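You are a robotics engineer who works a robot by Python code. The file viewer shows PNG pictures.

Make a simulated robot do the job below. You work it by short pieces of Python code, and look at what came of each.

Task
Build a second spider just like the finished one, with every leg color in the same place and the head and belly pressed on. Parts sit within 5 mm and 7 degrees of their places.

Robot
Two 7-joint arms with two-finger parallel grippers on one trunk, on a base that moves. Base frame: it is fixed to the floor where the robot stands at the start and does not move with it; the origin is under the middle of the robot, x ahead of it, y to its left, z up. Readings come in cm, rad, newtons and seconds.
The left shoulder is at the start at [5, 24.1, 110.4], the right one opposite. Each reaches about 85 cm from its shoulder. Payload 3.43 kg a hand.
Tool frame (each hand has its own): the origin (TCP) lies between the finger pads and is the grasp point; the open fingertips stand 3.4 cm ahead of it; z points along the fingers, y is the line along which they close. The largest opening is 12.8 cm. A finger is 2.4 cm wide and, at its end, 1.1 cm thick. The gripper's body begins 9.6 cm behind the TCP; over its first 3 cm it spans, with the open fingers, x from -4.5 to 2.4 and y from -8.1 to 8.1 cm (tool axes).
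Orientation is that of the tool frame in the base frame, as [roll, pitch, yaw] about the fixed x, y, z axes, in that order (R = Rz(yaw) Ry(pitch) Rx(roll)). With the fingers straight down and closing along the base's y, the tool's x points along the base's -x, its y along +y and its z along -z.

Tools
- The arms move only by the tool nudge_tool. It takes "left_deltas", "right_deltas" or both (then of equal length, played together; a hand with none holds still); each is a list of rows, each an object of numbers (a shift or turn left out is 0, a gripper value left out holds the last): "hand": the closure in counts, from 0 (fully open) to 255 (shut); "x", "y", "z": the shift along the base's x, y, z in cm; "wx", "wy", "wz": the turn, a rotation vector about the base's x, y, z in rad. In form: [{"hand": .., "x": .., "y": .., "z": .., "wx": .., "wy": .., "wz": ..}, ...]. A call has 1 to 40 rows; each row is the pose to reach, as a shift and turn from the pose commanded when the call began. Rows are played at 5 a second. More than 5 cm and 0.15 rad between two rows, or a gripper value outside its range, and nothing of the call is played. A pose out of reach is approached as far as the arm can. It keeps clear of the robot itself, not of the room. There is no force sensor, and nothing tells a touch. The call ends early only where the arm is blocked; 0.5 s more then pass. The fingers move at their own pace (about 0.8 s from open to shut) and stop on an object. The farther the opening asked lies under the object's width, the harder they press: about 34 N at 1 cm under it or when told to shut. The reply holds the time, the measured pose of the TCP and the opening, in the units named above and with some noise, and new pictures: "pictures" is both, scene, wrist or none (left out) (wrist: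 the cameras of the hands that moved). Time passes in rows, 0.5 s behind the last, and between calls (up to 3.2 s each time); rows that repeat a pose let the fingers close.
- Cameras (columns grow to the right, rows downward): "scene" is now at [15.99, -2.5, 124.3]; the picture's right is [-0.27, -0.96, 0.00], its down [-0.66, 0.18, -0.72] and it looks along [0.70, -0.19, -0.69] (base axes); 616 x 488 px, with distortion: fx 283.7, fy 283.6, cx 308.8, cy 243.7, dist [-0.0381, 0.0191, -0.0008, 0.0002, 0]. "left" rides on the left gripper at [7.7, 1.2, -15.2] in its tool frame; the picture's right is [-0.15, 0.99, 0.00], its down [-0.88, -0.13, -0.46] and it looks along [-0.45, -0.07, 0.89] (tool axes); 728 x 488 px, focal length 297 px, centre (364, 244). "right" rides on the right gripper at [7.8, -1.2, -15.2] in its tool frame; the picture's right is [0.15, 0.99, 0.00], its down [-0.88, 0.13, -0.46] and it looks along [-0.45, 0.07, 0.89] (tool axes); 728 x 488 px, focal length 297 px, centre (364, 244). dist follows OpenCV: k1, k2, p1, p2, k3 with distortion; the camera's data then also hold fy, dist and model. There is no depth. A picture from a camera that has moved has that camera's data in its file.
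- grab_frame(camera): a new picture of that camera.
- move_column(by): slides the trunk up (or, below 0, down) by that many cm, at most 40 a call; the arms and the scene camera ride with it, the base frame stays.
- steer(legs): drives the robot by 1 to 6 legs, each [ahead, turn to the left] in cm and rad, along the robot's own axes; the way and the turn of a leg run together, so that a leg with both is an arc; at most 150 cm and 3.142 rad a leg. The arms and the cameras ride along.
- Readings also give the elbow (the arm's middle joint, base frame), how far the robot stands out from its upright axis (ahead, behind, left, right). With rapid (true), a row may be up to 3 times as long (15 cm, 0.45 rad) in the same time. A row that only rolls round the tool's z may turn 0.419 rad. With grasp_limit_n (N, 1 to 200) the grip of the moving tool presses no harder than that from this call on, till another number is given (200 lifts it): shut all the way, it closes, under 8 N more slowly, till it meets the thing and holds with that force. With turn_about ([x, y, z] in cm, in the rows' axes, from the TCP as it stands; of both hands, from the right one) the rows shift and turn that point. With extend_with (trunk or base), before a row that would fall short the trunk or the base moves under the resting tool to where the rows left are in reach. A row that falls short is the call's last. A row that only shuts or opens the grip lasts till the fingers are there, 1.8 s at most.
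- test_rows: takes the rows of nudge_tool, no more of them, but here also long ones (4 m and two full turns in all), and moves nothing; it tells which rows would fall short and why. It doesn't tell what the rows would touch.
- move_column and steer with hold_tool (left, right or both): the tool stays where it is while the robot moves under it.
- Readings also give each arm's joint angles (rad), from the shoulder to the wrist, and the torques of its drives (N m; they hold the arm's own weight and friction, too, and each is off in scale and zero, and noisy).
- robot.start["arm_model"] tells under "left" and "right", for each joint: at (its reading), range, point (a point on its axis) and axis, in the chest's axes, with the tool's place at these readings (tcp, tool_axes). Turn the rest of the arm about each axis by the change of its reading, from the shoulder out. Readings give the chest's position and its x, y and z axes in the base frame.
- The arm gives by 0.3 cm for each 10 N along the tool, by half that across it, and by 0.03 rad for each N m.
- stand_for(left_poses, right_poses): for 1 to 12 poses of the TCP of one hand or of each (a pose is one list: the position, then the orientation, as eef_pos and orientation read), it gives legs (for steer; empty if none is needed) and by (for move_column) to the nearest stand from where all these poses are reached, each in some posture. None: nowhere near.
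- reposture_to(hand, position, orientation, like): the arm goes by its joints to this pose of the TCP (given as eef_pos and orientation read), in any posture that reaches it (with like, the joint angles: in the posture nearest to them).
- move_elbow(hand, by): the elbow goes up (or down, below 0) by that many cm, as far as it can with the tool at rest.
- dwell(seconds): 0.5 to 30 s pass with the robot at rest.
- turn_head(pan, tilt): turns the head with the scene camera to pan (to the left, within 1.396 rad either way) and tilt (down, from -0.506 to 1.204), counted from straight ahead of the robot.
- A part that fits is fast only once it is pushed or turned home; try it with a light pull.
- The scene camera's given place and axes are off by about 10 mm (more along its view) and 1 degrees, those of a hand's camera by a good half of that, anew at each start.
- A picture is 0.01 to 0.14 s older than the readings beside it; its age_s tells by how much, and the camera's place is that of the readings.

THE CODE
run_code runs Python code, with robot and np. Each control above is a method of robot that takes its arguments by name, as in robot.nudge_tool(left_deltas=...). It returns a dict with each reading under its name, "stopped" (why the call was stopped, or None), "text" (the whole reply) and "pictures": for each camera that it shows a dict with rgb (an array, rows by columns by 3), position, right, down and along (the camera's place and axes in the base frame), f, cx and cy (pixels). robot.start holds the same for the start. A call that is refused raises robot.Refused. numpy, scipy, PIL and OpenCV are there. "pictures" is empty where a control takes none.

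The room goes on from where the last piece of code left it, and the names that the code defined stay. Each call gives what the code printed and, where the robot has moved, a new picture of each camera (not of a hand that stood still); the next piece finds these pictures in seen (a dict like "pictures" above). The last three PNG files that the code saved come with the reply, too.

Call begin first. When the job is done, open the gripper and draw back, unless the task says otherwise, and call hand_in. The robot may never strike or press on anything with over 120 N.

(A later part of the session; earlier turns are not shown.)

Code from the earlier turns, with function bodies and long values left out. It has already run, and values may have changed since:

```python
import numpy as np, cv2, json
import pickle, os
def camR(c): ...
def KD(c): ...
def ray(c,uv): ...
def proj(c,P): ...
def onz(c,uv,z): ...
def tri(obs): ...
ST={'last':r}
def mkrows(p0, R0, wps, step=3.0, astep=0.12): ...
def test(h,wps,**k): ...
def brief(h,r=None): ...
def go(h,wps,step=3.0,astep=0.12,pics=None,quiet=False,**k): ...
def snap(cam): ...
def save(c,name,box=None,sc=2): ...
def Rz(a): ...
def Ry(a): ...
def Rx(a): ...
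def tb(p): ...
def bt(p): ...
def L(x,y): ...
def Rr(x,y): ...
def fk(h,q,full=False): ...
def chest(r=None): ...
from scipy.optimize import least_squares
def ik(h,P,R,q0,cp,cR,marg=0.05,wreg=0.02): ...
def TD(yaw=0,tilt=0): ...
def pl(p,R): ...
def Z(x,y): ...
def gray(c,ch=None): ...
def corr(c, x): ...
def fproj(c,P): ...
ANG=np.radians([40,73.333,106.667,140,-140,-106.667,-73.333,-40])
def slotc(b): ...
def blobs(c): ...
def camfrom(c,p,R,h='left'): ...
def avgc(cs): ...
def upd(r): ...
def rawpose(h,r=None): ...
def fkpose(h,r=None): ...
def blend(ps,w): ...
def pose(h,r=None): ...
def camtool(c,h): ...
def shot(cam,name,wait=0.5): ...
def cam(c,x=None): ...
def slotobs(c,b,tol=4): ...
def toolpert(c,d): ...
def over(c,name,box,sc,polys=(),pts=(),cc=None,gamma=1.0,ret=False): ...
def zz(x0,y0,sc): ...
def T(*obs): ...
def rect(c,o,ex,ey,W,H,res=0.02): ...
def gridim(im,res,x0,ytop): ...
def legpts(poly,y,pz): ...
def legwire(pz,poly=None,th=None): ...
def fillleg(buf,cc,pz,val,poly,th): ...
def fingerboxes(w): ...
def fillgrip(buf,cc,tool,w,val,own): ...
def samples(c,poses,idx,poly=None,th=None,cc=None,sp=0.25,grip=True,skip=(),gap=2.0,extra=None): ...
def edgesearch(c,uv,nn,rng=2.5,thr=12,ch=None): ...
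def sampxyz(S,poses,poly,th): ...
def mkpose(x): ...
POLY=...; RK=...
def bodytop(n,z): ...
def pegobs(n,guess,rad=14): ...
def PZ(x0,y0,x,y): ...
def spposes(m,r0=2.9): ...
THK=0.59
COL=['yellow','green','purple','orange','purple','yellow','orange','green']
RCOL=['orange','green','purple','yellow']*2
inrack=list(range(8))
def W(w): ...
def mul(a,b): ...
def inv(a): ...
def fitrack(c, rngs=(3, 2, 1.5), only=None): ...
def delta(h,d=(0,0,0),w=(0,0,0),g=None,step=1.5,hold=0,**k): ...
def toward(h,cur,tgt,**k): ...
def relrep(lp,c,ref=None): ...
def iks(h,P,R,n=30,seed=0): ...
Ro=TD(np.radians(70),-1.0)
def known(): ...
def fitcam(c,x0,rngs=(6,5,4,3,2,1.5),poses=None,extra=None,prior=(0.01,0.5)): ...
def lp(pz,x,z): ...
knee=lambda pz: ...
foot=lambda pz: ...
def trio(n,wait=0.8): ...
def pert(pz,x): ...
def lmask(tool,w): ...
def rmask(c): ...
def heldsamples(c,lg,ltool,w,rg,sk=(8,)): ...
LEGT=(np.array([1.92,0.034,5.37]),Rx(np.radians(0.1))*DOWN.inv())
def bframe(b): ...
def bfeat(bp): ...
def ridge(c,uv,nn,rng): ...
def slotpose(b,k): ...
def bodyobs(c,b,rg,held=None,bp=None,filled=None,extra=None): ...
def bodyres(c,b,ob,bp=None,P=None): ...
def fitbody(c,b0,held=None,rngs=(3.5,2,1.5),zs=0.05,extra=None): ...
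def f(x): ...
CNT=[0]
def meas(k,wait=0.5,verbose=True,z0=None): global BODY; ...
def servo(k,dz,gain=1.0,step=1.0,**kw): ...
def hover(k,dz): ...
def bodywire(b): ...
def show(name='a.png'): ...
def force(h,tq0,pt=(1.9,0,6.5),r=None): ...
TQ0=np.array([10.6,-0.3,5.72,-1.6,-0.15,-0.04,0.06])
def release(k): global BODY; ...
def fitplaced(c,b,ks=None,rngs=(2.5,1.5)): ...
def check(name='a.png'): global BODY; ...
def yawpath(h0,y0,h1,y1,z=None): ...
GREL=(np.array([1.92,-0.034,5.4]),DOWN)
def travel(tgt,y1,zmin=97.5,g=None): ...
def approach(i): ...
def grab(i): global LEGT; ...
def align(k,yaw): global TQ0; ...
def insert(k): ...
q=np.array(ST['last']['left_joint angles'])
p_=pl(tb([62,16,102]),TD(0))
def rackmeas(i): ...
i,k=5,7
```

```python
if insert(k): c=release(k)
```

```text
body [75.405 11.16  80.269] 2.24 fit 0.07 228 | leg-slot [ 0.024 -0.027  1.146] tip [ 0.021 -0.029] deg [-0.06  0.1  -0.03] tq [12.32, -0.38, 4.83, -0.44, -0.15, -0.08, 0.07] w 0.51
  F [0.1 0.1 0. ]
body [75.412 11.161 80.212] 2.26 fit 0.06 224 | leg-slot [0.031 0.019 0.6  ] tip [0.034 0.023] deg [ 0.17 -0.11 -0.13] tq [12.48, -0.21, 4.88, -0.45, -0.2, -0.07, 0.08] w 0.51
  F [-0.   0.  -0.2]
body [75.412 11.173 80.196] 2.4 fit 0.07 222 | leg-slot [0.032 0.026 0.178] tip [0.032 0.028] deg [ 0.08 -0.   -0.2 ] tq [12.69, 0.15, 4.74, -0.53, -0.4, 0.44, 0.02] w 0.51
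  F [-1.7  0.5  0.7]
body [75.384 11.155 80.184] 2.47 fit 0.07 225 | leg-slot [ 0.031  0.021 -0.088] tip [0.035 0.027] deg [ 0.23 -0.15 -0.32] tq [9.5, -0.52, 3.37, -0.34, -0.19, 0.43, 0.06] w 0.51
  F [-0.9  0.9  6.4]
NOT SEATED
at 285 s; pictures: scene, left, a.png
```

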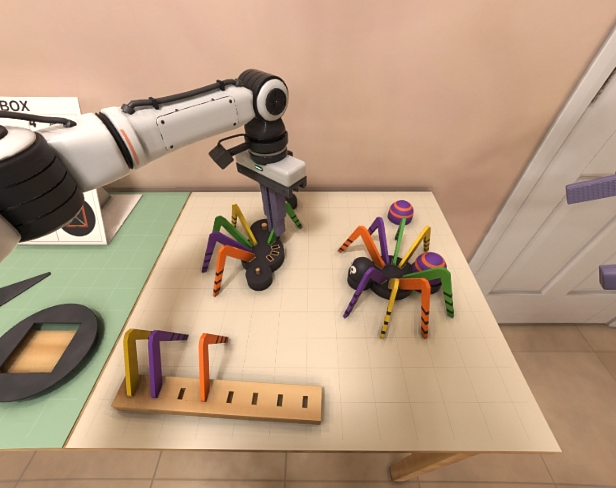

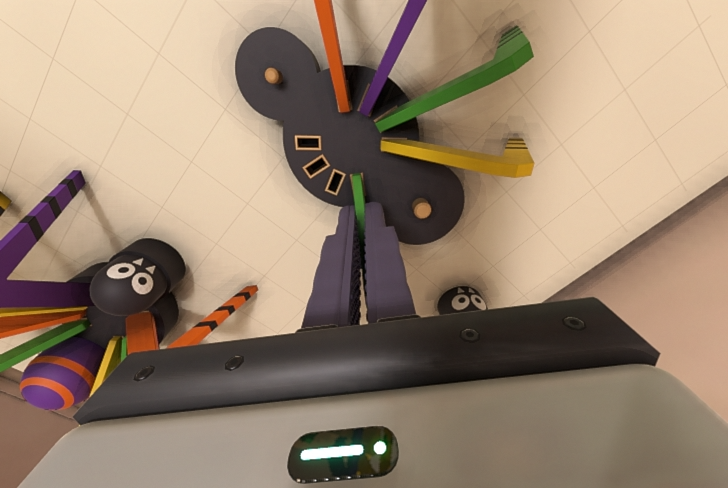

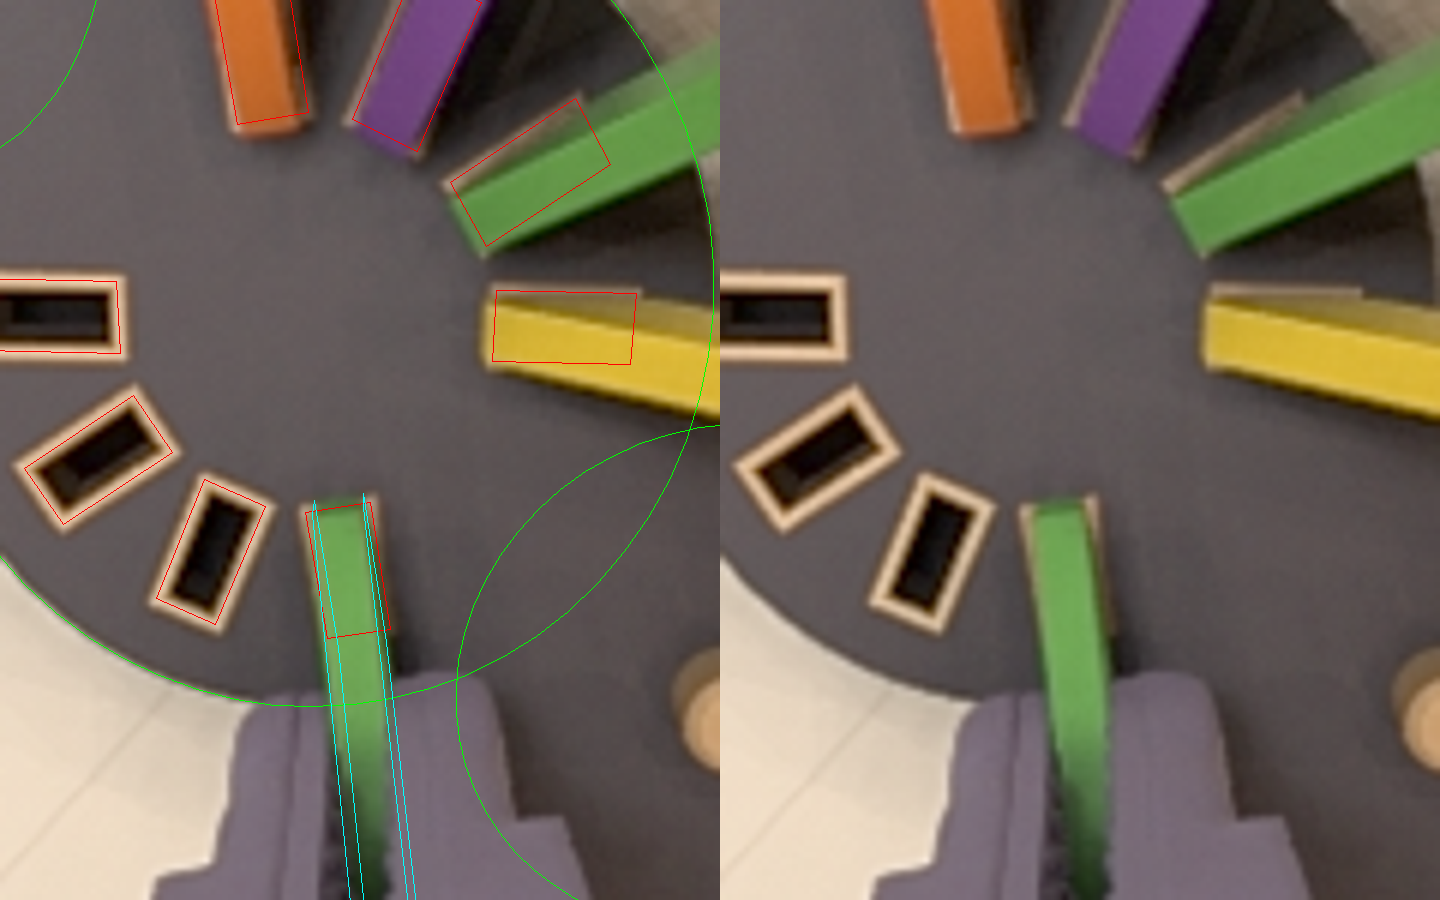

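```python
def insert(k):
    for tgt in(1.15,0.55,0.1):
        rel=ST['m'][4];d=np.zeros(3);d[2]=tgt-rel[0][2]
        delta('left',d,step=0.25);meas(k);F=force('left',TQ0);print('  F',F)
        if ST['m'][4][0][2]>tgt+0.25 or F[2]>5: print('RESISTS');show();return False
    delta('left',(0,0,-ST['m'][4][0][2]-0.35),step=0.25);meas(k);F=force('left',TQ0);print('  F',F)
    if not -0.2<ST['m'][4][0][2]<0.06 or F[2]<1.5: print('NOT SEATED');show();return False
    delta('left',(0,0,0.25),step=0.25);meas(k);print('  F',force('left',TQ0));return True
delta('left',(0,0,0.3),step=0.3);meas(k);print(force('left',TQ0))
c=release(k);os.replace('a.png','c.png')
i,k=4,6;assert COL[k]==RCOL[i]
approach(i);grab(i);align(k,ANG[k])
```

```text
body [75.393 11.146 80.189] 2.45 fit 0.08 225 | leg-slot [ 0.029  0.019 -0.085] tip [0.034 0.024] deg [ 0.17 -0.18 -0.33] tq [11.14, -0.2, 4.13, -0.19, -0.15, 0.08, 0.06] w 0.51
[-0.1  0.3  2.7]
body [75.438 11.1   80.228] 2.45 fit 0.08 231 w 1.29
  leg 3 orange [-0.003  0.038  0.003] [-0.3  4.7 -2.3] 91
  leg 2 purple [ 0.04   0.02  -0.002] [-0.3  0.6 -1. ] 102
  leg 1 green [ 0.026 -0.029  0.063] [-0.1 -0.1 -0.3] 110
  leg 0 yellow [-0.02   0.02   0.024] [-0.3 -0.6  0.1] 93
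  leg 7 green [ 0.    -0.026  0.014] [-0.1  0.4  0.9] 60
rack [ 0.018 -0.123 -0.033  0.005] fit 0.08 290 own 0.003 -0.22 | tool off [-0.359  0.097  5.577] [-0.06  0.01 -0.26]
rack [ 0.013 -0.091 -0.025  0.005] fit 0.09 370 own -0.006 0.03 | tool off [ 0.199 -0.04   1.063] [-0.01 -0.06 -0.49]
rack [ 0.061 -0.113 -0.057  0.007] fit 0.09 367 own -0.015 0.22 | tool off [-0.146 -0.097  0.023] [-0.08 -0.04 -0.27]
rack [ 0.056 -0.092 -0.054  0.006] fit 0.09 385 own -0.014 0.24 | tool off [ 0.074 -0.089  0.017] [-0.03 -0.06  0.3 ]
rack [ 0.068 -0.112 -0.022  0.005] fit 0.1 402 own -0.01 0.11 | tool off [0.067 0.015 0.013] [-0.06 -0.08 -0.09]
left t 299.1 pos [51.95, 0.12, 85.59] rpy [-3.14, 0.0, 2.819] w 1.63 q [1.62, 0.803, -1.625, 2.402, 1.578, -1.532, 1.566] elb [59.37, 29.02, 110.47]
LEGT [1.995 0.034 5.41 ] 0.08062266623923453
w 0.52
rack after [-0.018 -0.057 -0.04   0.007] 0.08 160
body [75.495 11.137 80.299] 2.51 fit 0.06 222 | leg-slot [ 0.011 -0.19   4.915] tip [ 0.016 -0.184] deg [ 0.21 -0.17 -0.25] tq [12.25, -0.47, 5.03, -0.68, -0.18, -0.09, 0.06] w 0.52
body [75.46  11.105 80.251] 2.48 fit 0.06 220 | leg-slot [0.086 0.028 3.583] tip [0.086 0.022] deg [-0.25  0.01 -0.26] tq [12.08, 0.28, 5.04, -0.41, -0.15, -0.07, 0.07] w 0.52
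body [75.524 11.083 80.281] 2.4 fit 0.06 213 | leg-slot [-0.023  0.003  2.603] tip [-0.019  0.004] deg [ 0.07 -0.17  0.13] tq [12.14, -0.6, 5.09, -0.36, -0.17, -0.07, 0.05] w 0.52
body [75.497 11.133 80.269] 2.56 fit 0.07 211 | leg-slot [-0.019 -0.081  2.095] tip [-0.015 -0.08 ] deg [ 0.04 -0.16  0.13] tq [11.98, -0.42, 5.18, -0.21, -0.16, -0.06, 0.05] w 0.52
body [75.475 11.152 80.302] 2.42 fit 0.07 216 | leg-slot [0.022 0.004 1.986] tip [0.025 0.006] deg [ 0.08 -0.09  0.12] tq [12.05, 0.34, 5.12, -0.2, -0.17, -0.07, 0.07] w 0.52
at 313 s; pictures: scene, left, c.png, b.png, a.png
```

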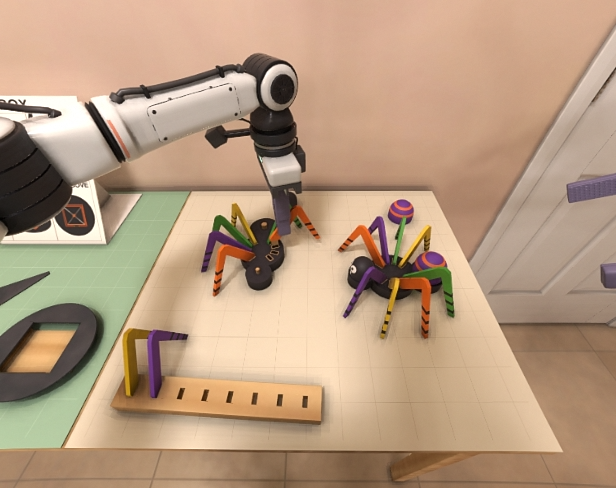

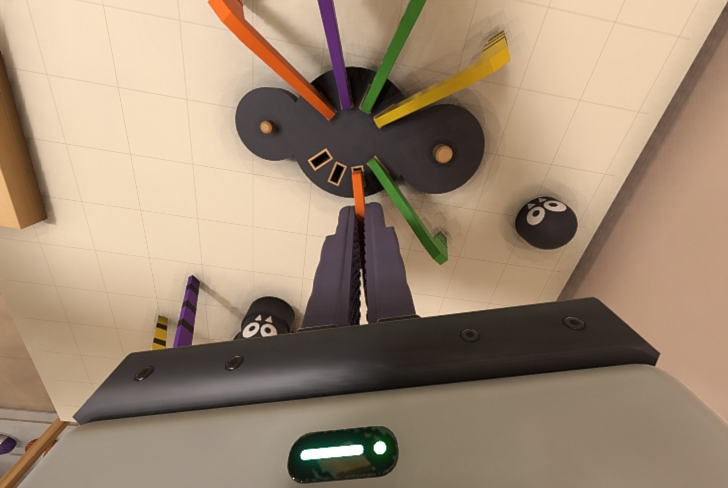

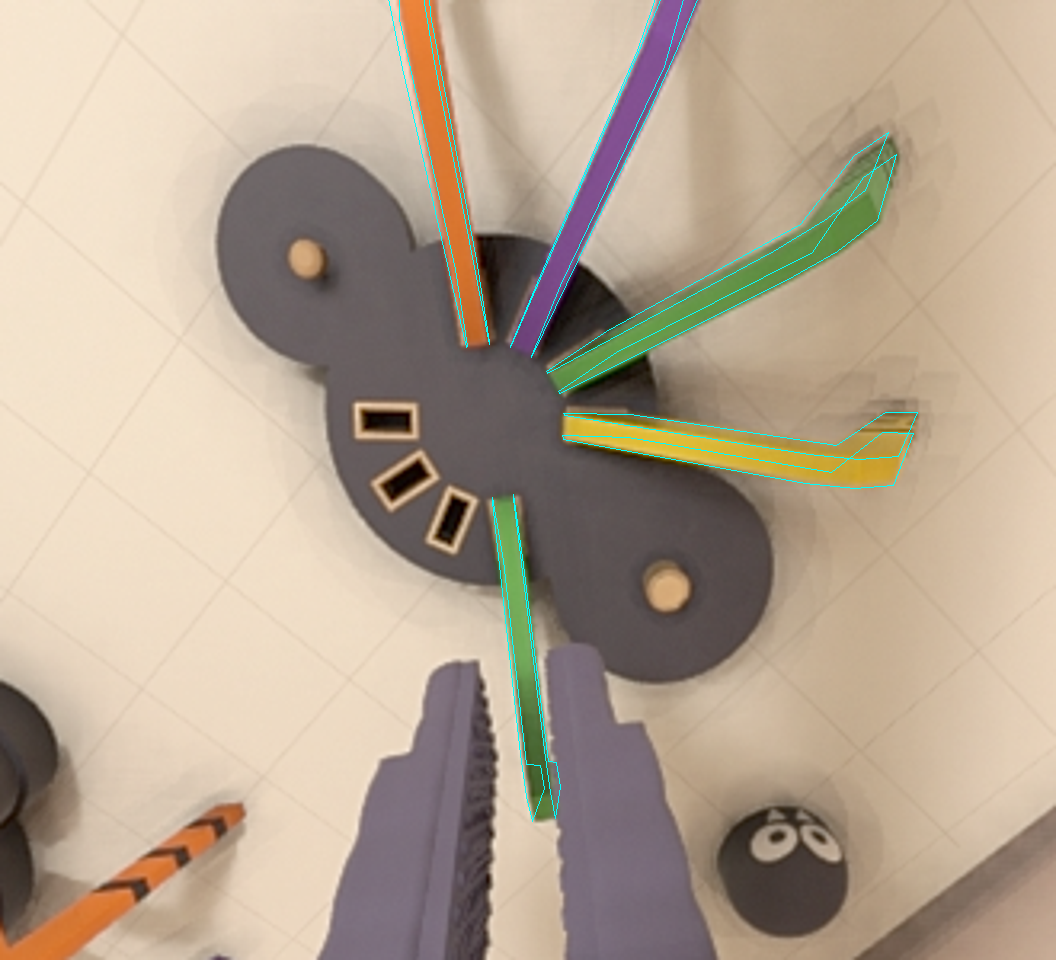

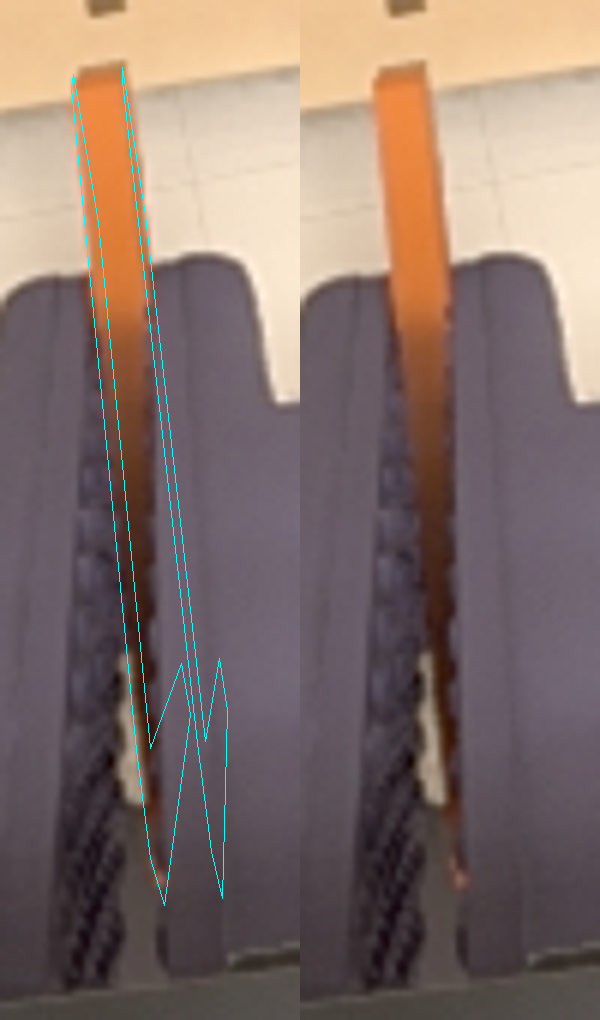

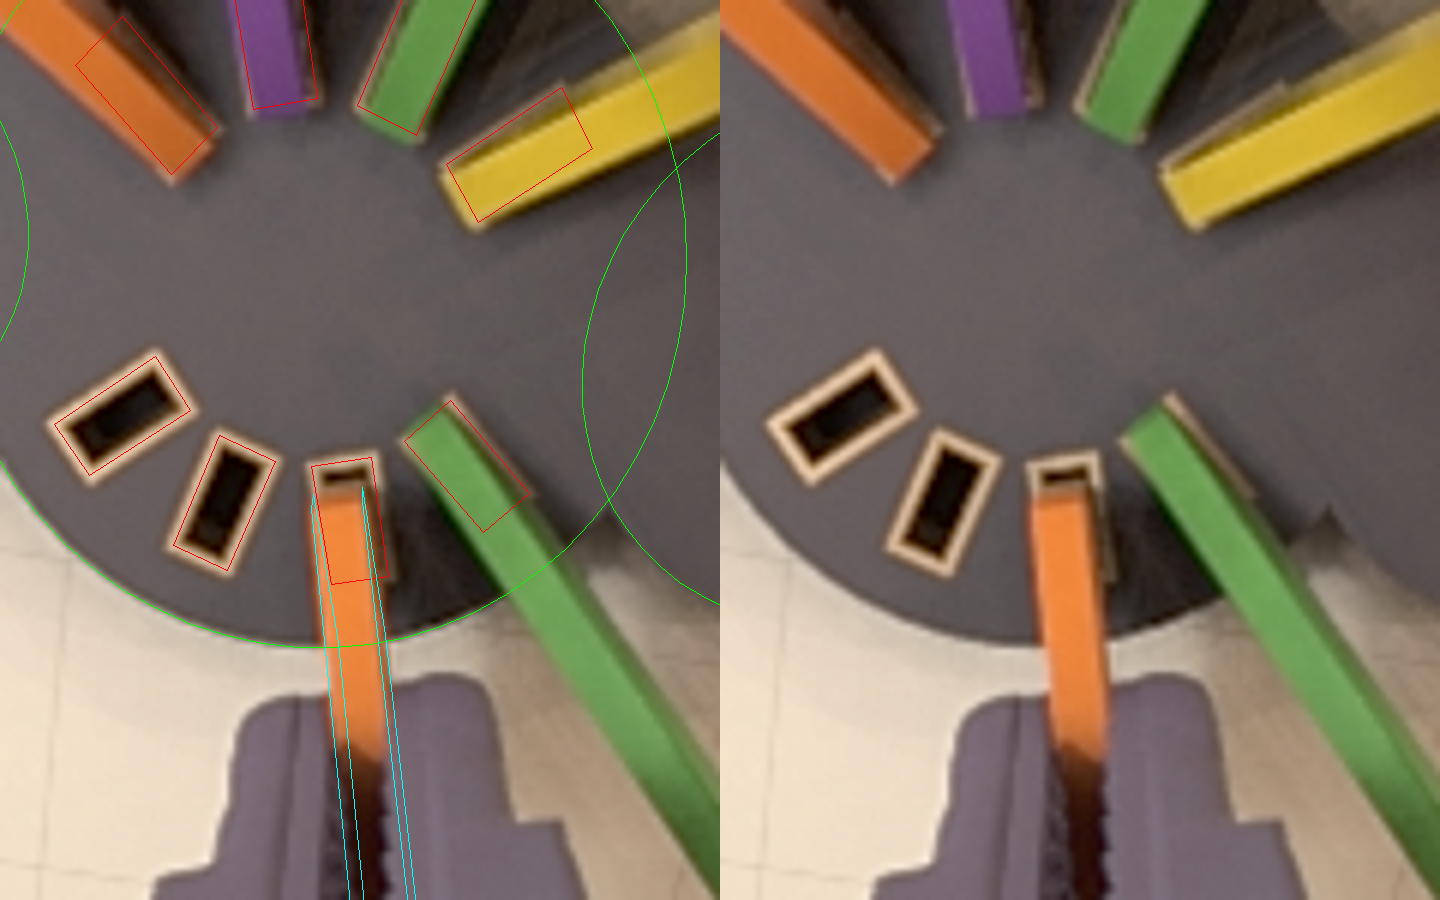

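```python
if insert(k): c=release(k)
```

```text
body [75.547 11.114 80.307] 2.47 fit 0.07 210 | leg-slot [-0.066  0.078  1.302] tip [-0.062  0.078] deg [-0.   -0.16  0.15] tq [11.7, 0.06, 4.75, -0.54, -0.46, -0.02, 0.02] w 0.52
  F [-0.8 -0.5  1.1]
body [75.482 11.278 80.24 ] 2.43 fit 0.06 203 | leg-slot [-0.006 -0.006  0.429] tip [-0.018 -0.012] deg [-0.21  0.48  0.15] tq [12.07, -0.37, 4.95, -0.46, -0.25, -0.22, 0.04] w 0.52
  F [ 0.1 -0.5 -0. ]
body [75.523 11.27  80.299] 2.48 fit 0.06 202 | leg-slot [-0.006  0.003  0.131] tip [-0.016 -0.001] deg [-0.17  0.39  0.15] tq [11.94, -0.45, 5.05, -0.16, -0.18, -0.09, 0.06] w 0.52
  F [ 0.1 -0.   0.2]
body [75.538 11.288 80.301] 2.46 fit 0.07 204 | leg-slot [ 0.044  0.015 -0.063] tip [0.044 0.015] deg [-0.03 -0.    0.12] tq [9.8, -0.77, 3.74, -0.2, -0.23, 0.43, 0.1] w 0.52
  F [-1.   0.9  5.6]
body [75.535 11.278 80.313] 2.48 fit 0.07 203 | leg-slot [ 0.043  0.018 -0.059] tip [0.043 0.015] deg [-0.11  0.    0.1 ] tq [10.97, -0.76, 4.49, 0.14, -0.19, 0.08, 0.09] w 0.52
  F [-0.2  0.4  2.5]
body [75.453 11.198 80.281] 2.5 fit 0.07 211 w 1.31
  leg 3 orange [0.011 0.017 0.017] [ 0.3  0.1 -1.2] 121
  leg 2 purple [-0.001  0.057  0.005] [ 0.   3.1 -0.7] 90
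  leg 1 green [ 0.029 -0.043  0.074] [-0.4 -0.9 -0.8] 121
  leg 0 yellow [-0.019  0.007  0.045] [-0.1  0.3 -0. ] 112
  leg 7 green [ 0.02  -0.005  0.027] [-0.4 -0.2 -0.3] 77
  leg 6 orange [-0.002 -0.013  0.011] [-0.1  0.3  1.1] 61
at 322 s; pictures: scene, left, a.png
```

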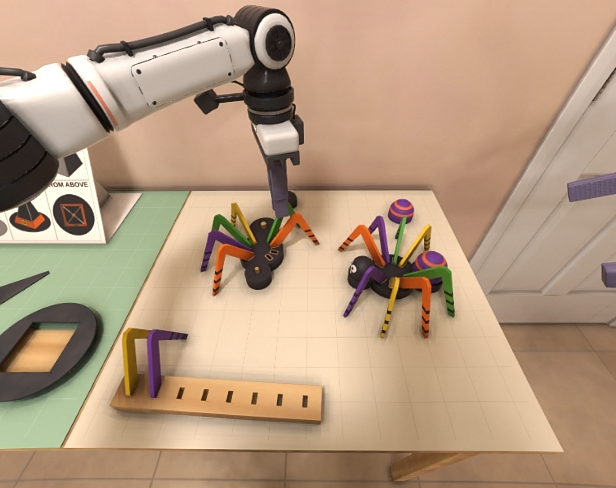

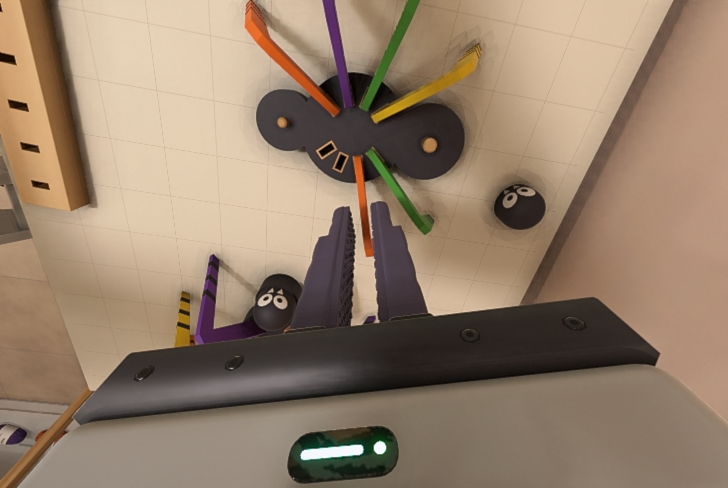

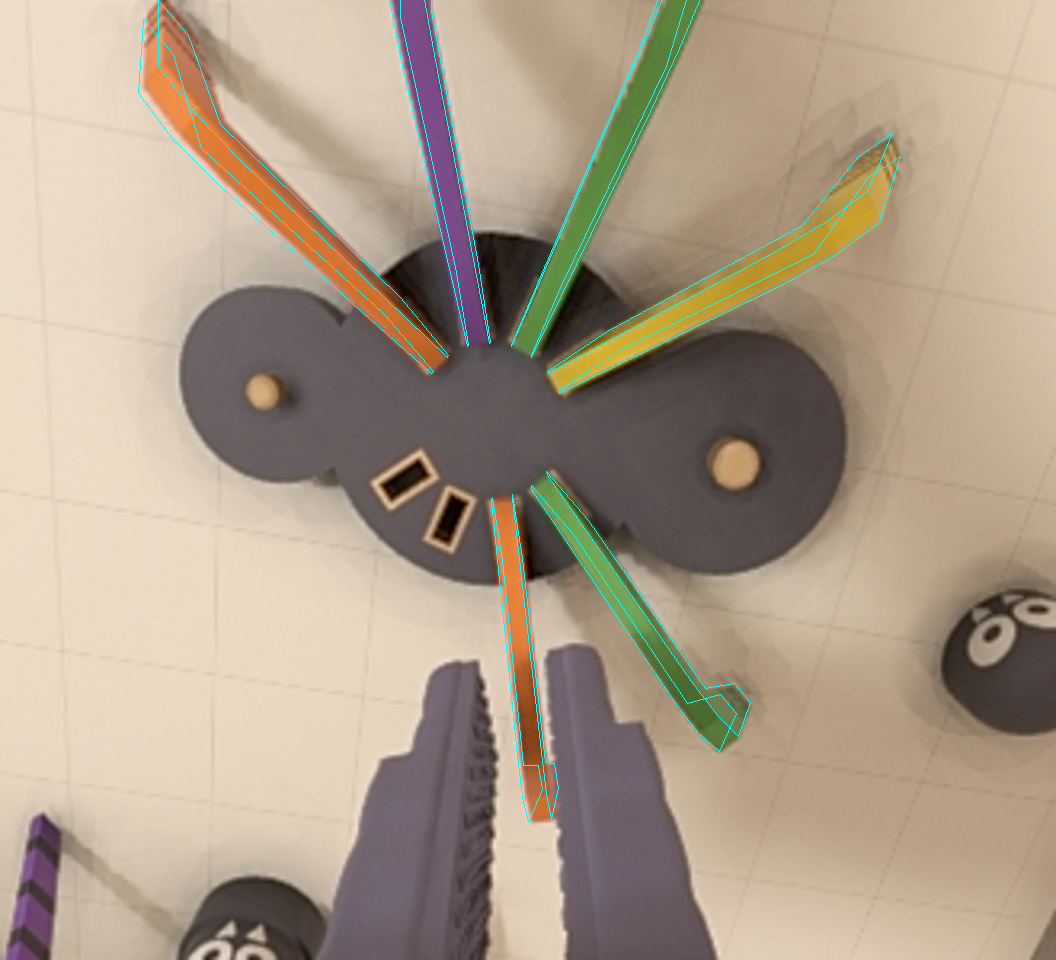

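```python
i,k=7,5;assert COL[k]==RCOL[i]
g=mul(mkpose(RK[i]),GREL)
t=test('left',[(np.r_[pose('left')[0][:2],97.5],pose('left')[1],None),(g[0]+[0,0,12],g[1],None),(g[0],g[1],None)]);print(t)
if t.startswith('every'):
    approach(i);grab(i);align(k,ANG[k])
```

```text
every row is in reach
rack [ 0.111 -0.083 -0.094  0.009] fit 0.14 114 own -0.003 -0.13 | tool off [0.032 0.04  5.554] [ 0.08  0.09 -0.55]
rack [ 0.169 -0.109 -0.148  0.01 ] fit 0.16 145 own 0.001 -0.06 | tool off [0.051 0.064 1.142] [ 0.15  0.01 -0.12]
rack [ 0.175 -0.039 -0.186  0.01 ] fit 0.16 144 own 0.002 -0.05 | tool off [0.017 0.066 0.004] [ 0.12  0.06 -0.17]
rack [ 0.139 -0.096 -0.144  0.011] fit 0.12 140 own -0.0 -0.08 | tool off [ 0.053 -0.005 -0.026] [-0.39  0.12  0.34]
left t 331.2 pos [55.2, 10.01, 85.36] rpy [-3.135, -0.003, 2.828] w 1.6 q [1.546, 1.244, -1.555, 2.443, 1.564, -1.566, 1.176] elb [50.97, 39.92, 109.1]
LEGT [1.961 0.034 5.377] -0.12012992869921454
w 0.5
rack after [ 0.032 -0.195 -0.001  0.019] 0.12 53
body [75.483 11.249 80.151] 2.46 fit 0.06 191 | leg-slot [ 0.032 -0.069  5.172] tip [ 0.033 -0.07 ] deg [-0.06 -0.03  0.03] tq [11.83, -0.65, 5.49, -0.44, -0.16, -0.09, 0.06] w 0.5
body [75.518 11.221 80.245] 2.46 fit 0.06 185 | leg-slot [-0.121 -0.147  3.42 ] tip [-0.12  -0.147] deg [ 0.02 -0.04  0.01] tq [11.87, 0.23, 5.56, -0.29, -0.17, -0.05, 0.06] w 0.5
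body [75.553 11.228 80.223] 2.42 fit 0.06 184 | leg-slot [0.07  0.102 2.588] tip [0.072 0.102] deg [ 0.01 -0.06  0.04] tq [11.71, 0.27, 5.44, -0.11, -0.18, -0.06, 0.06] w 0.5
body [75.527 11.21  80.215] 2.48 fit 0.06 185 | leg-slot [-0.071  0.001  2.078] tip [-0.07  -0.001] deg [-0.05 -0.03  0.03] tq [11.75, -0.06, 5.42, -0.08, -0.18, -0.04, 0.06] w 0.5
at 344 s; pictures: scene, left, b.png, a.png
```

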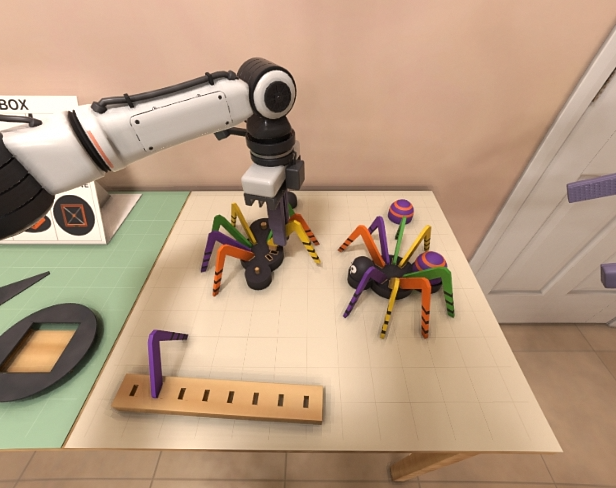

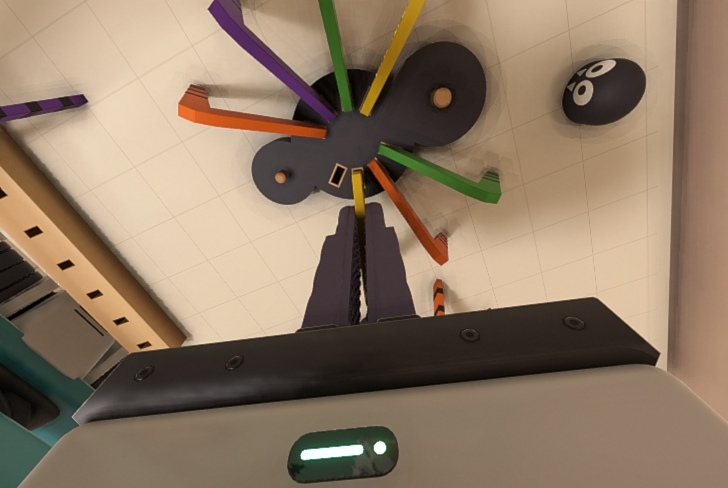

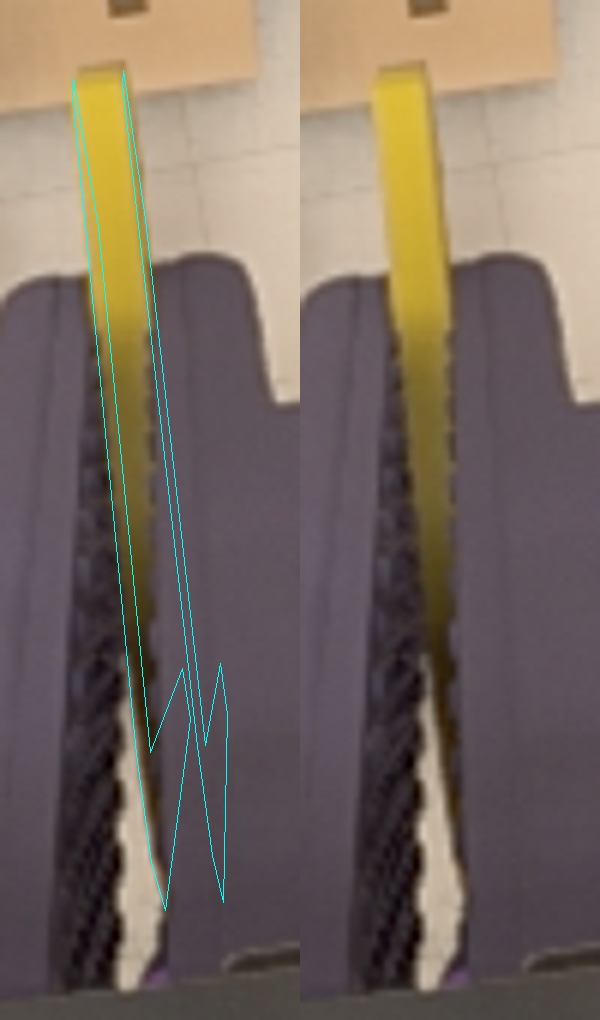

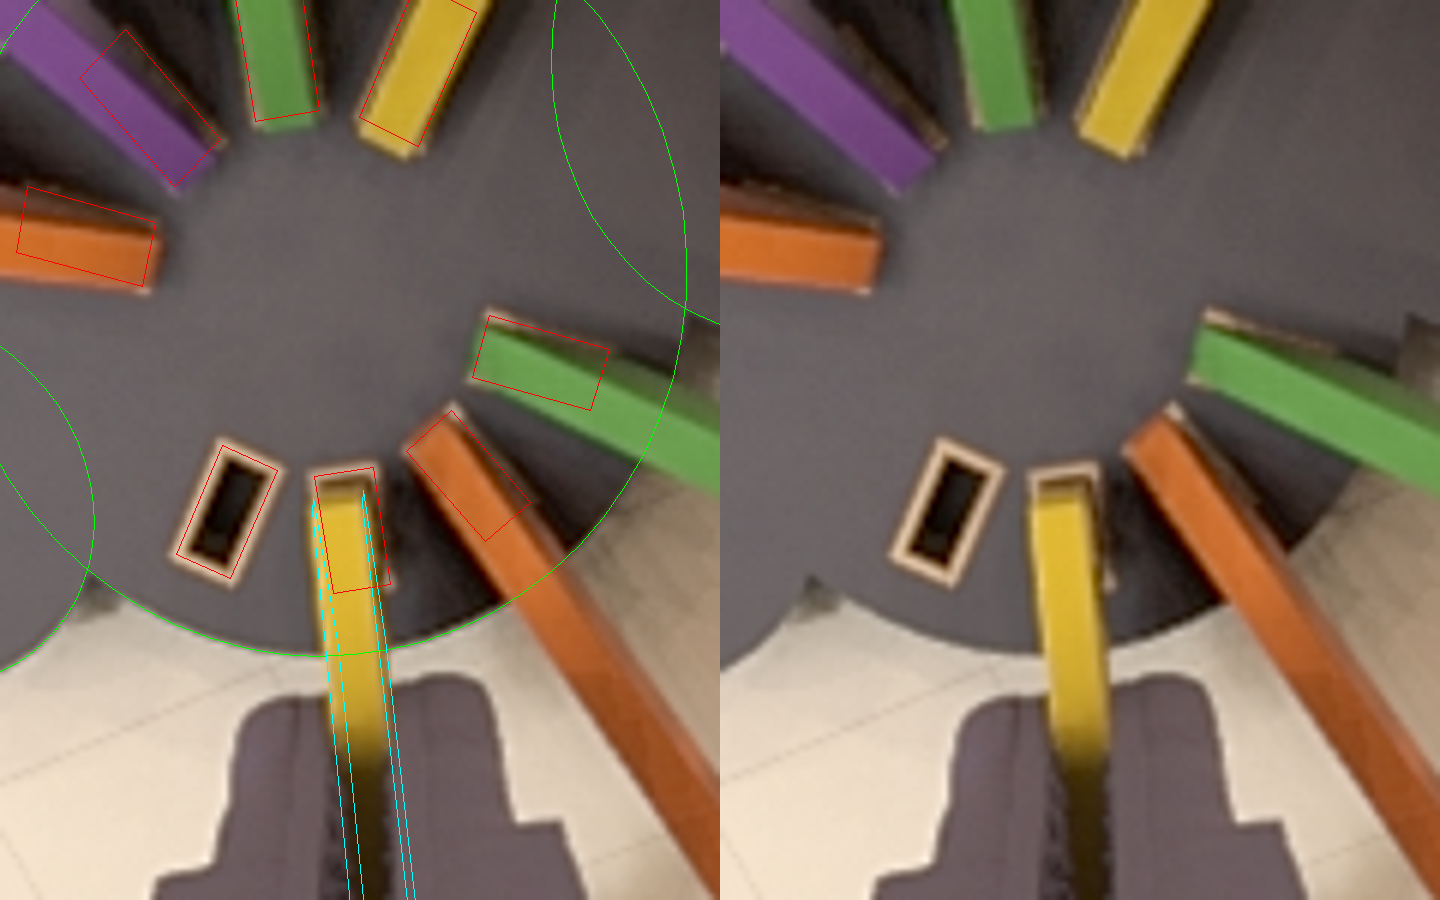

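```python
LEGT=(LEGT[0]+[0.035,0,0],LEGT[1]);meas(k)
for it in range(4):
    servo(k,1.9,gain=.6);rel=ST['m'][4]
    if abs(rel[0][0]+.01)<0.055 and abs(rel[0][1])<0.05: break
if insert(k): c=release(k)
```

```text
body [75.527 11.211 80.213] 2.49 fit 0.06 184 | leg-slot [-0.106  0.005  2.084] tip [-0.105  0.004] deg [-0.05 -0.03  0.02] tq [11.54, -0.28, 5.34, -0.12, -0.2, -0.07, 0.07] w 0.5
body [75.479 11.275 80.209] 2.51 fit 0.07 182 | leg-slot [-0.04   0.102  1.921] tip [-0.041  0.099] deg [-0.14  0.03 -0.44] tq [11.3, -0.37, 5.4, -0.01, -0.19, -0.03, 0.05] w 0.5
body [75.476 11.207 80.241] 2.47 fit 0.08 188 | leg-slot [0.077 0.003 1.908] tip [0.079 0.001] deg [-0.08 -0.05  0.09] tq [11.58, -0.03, 5.49, -0.19, -0.2, -0.05, 0.04] w 0.5
body [75.436 11.217 80.208] 2.39 fit 0.07 183 | leg-slot [-0.     0.048  1.938] tip [-0.001  0.044] deg [-0.12  0.02  0.07] tq [11.36, -0.45, 5.45, -0.26, -0.19, -0.07, 0.05] w 0.5
body [75.474 11.253 80.254] 2.54 fit 0.07 180 | leg-slot [-0.044  0.056  1.231] tip [-0.044  0.049] deg [-0.28  0.02  0.03] tq [10.9, 0.23, 4.77, -0.55, -0.64, 0.24, 0.0] w 0.5
  F [-1.8 -0.2  2.7]
body [75.521 11.267 80.181] 2.85 fit 0.06 177 | leg-slot [ 0.012 -0.024  0.375] tip [ 0.013 -0.029] deg [-0.17 -0.05 -0.29] tq [11.94, -0.14, 5.49, -0.19, -0.26, -0.2, 0.05] w 0.5
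  F [ 0.1 -0.4 -0.6]
body [75.536 11.33  80.218] 2.57 fit 0.06 176 | leg-slot [ 0.014 -0.041  0.04 ] tip [ 0.015 -0.044] deg [-0.11 -0.04 -0.06] tq [11.7, -0.47, 5.2, -0.3, -0.24, -0.32, 0.08] w 0.5
  F [ 0.4 -0.6 -0.1]
body [75.504 11.312 80.245] 2.65 fit 0.06 173 | leg-slot [ 0.016 -0.037 -0.147] tip [ 0.017 -0.039] deg [-0.1  -0.06 -0.04] tq [10.83, -0.33, 4.76, 0.21, -0.13, -0.03, 0.06] w 0.5
  F [0.2 0.2 2. ]
body [75.565 11.282 80.28 ] 2.48 fit 0.07 175 | leg-slot [ 0.029 -0.04  -0.025] tip [ 0.03  -0.043] deg [-0.1  -0.03  0.07] tq [11.36, -0.7, 5.49, -0.19, -0.18, -0.08, 0.07] w 0.5
  F [0.1 0.1 0.3]
body [75.566 11.281 80.326] 2.45 fit 0.08 185 w 1.33
  leg 3 orange [0.012 0.015 0.016] [ 0.3 -0.  -0.8] 107
  leg 2 purple [ 0.031  0.062 -0.044] [ 0.2  0.  -0.4] 120
  leg 1 green [-0.026  0.001  0.002] [-0.2  3.5 -0.8] 93
  leg 0 yellow [-0.011  0.015  0.052] [-0.5 -0.7 -1.1] 145
  leg 7 green [0.025 0.014 0.061] [-0.1 -0.3 -0.7] 91
  leg 6 orange [ 0.011 -0.004  0.024] [-0.3 -0.1  0.5] 80
  leg 5 yellow [-0.01  -0.051  0.005] [-0.1 -0.3  0.7] 62
at 358 s; pictures: scene, left, a.png
```

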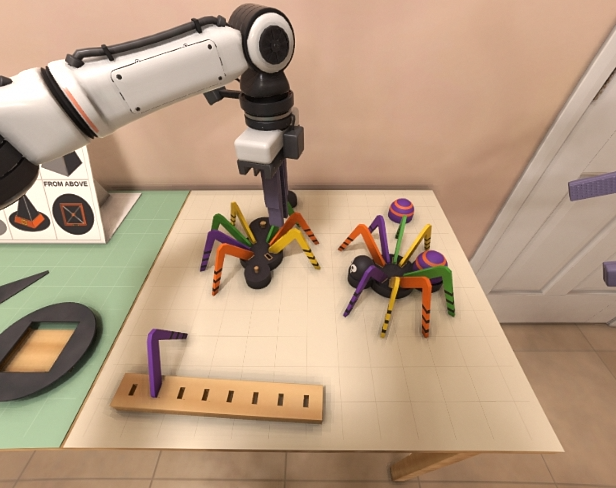

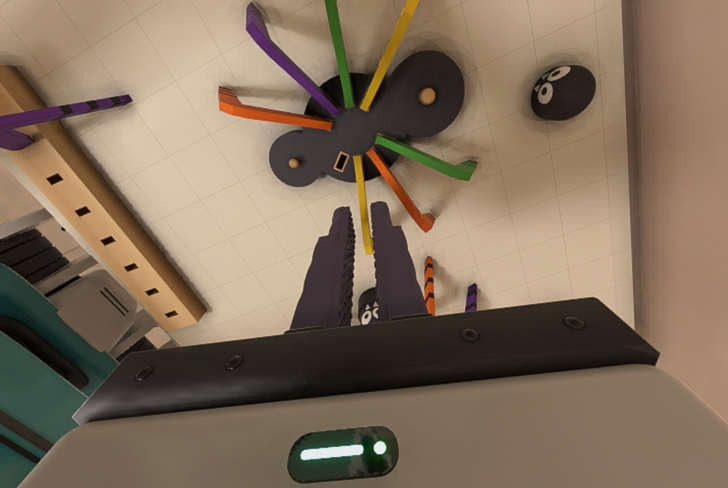

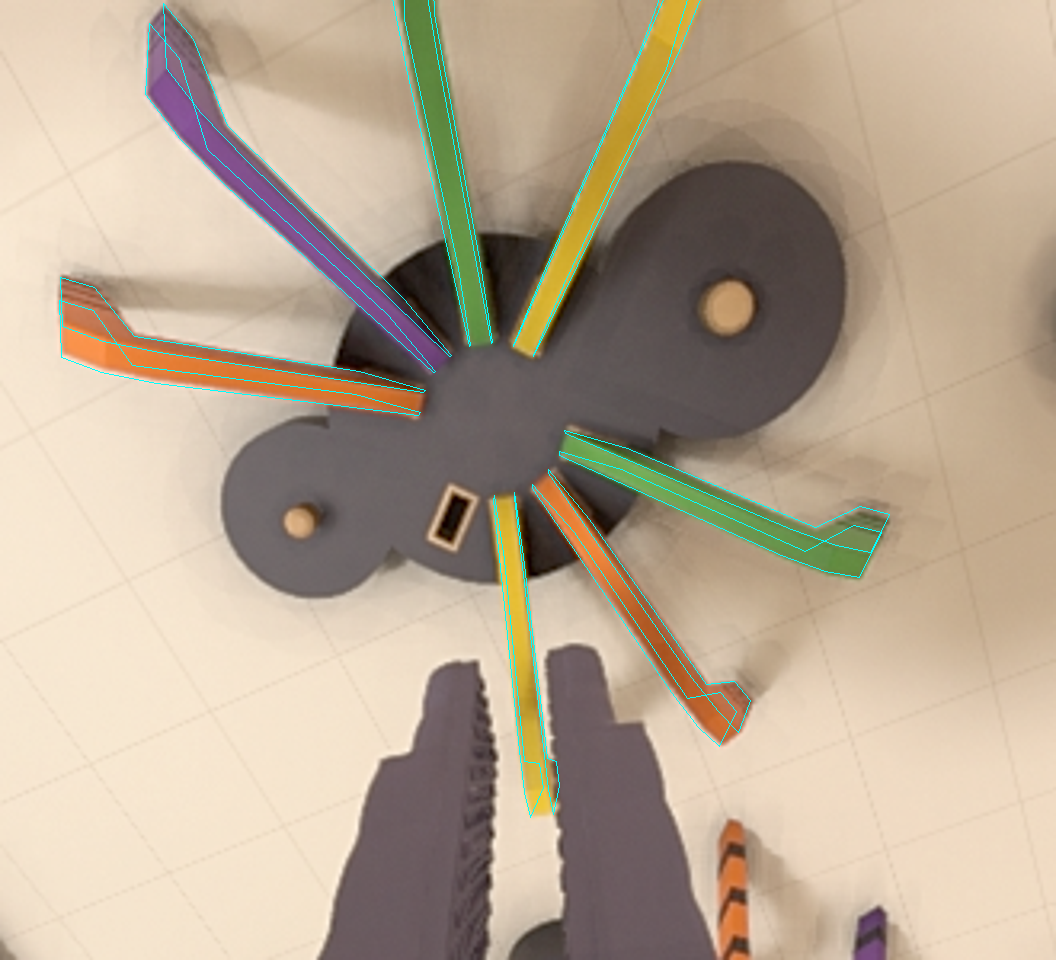

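```python
def fitrack(c,rngs=(3,2,1.5),only=None):
    x=np.zeros(4);ids=inrack if only is None else only
    cen=RK[ids,:3].mean(0)
    def ps(x): return [mkpose(np.r_[cen+Rz(x[3]).apply(RK[i,:3]-cen)+x[:3],RK[i,3]+x[3],0,0]) for i in inrack]
    for rg in rngs:
        S=samples(c,ps(x),[inrack.index(i) for i in ids],skip=(8,),gap=1.5);e,ok=edgesearch(c,S[:,6:8],S[:,8:10],rng=rg);S=S[ok];e=e[ok];cc=cam(c)
        o=least_squares(lambda x:np.r_[((fproj(cc,sampxyz(S,ps(x),POLY,THK))-e)*S[:,8:10]).sum(1)/0.3,x[2]/0.001,x[0]/0.15],x,loss='soft_l1');x=o.x
    return x,dict(zip(inrack,ps(x))),np.median(abs(o.fun))*.3,len(S)
i,k=6,4;assert COL[k]==RCOL[i]
RK[6]+=[0.05,-0.17,-0.03,0.017,0,0]
approach(i)
c,ps,d,a=ST['g'];over(c,'c.png',(330,150,400,330),5,legwire(ps[i]),gamma=.7)
grab(i);align(k,ANG[k])
```

```text
rack [-0.075 -0.051 -0.     0.007] fit 0.12 67 own 0.0 -0.0 | tool off [-0.06   0.001  5.614] [-0.15  0.23 -0.46]
rack [-0.062 -0.027 -0.     0.005] fit 0.12 98 own 0.0 -0.01 | tool off [0.116 0.138 1.064] [-0.08 -0.18  0.15]
rack [ 0.029 -0.033 -0.     0.009] fit 0.13 85 own -0.001 0.01 | tool off [-0.136 -0.059 -0.076] [-0.12 -0.31 -0.16]
rack [-0.157 -0.029 -0.     0.007] fit 0.15 103 own -0.0 0.0 | tool off [0.173 0.015 0.022] [ 0.38  0.31 -0.01]
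rack [-0.068 -0.022 -0.     0.008] fit 0.13 92 own -0.001 0.01 | tool off [-0.008 -0.028  0.031] [-0.12  0.22 -0.11]
left t 368.9 pos [53.92, 6.63, 85.65] rpy [-3.14, -0.005, 2.838] w 1.62 q [1.599, 1.094, -1.592, 2.449, 1.585, -1.562, 1.34] elb [54.27, 36.75, 109.29]
LEGT [1.891 0.034 5.438] -0.21679632093140894
w 0.48
body [75.467 11.297 80.206] 2.42 fit 0.08 151 | leg-slot [-0.051  0.153  4.894] tip [-0.057  0.146] deg [-0.24  0.26 -0.09] tq [11.26, -0.04, 5.79, -0.5, -0.15, -0.03, 0.05] w 0.48
body [75.497 11.328 80.163] 2.46 fit 0.07 131 | leg-slot [ 0.086 -0.002  3.541] tip [0.087 0.002] deg [ 0.14 -0.06  0.41] tq [11.31, -0.54, 5.8, -0.55, -0.15, -0.08, 0.03] w 0.48
body [75.516 11.303 80.207] 2.42 fit 0.08 119 | leg-slot [-0.008 -0.089  2.541] tip [-0.005 -0.085] deg [ 0.14 -0.12 -0.09] tq [10.94, 0.14, 5.67, -0.35, -0.19, -0.02, 0.04] w 0.48
body [75.447 11.277 80.154] 2.37 fit 0.08 118 | leg-slot [-0.014  0.053  2.129] tip [-0.01   0.056] deg [ 0.12 -0.13 -0.09] tq [11.5, 0.24, 5.79, -0.24, -0.18, -0.02, 0.05] w 0.48
body [75.476 11.323 80.227] 2.42 fit 0.07 119 | leg-slot [ 0.029 -0.048  1.971] tip [ 0.022 -0.055] deg [-0.29  0.27 -0.08] tq [11.0, -0.18, 5.73, -0.36, -0.19, 0.0, 0.05] w 0.48
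body [75.521 11.323 80.224] 2.43 fit 0.07 117 | leg-slot [-0.024  0.033  1.85 ] tip [-0.023  0.035] deg [ 0.1  -0.04 -0.08] tq [11.27, 0.05, 5.61, -0.26, -0.2, -0.04, 0.07] w 0.48
at 384 s; pictures: scene, left, c.png, b.png, a.png
```

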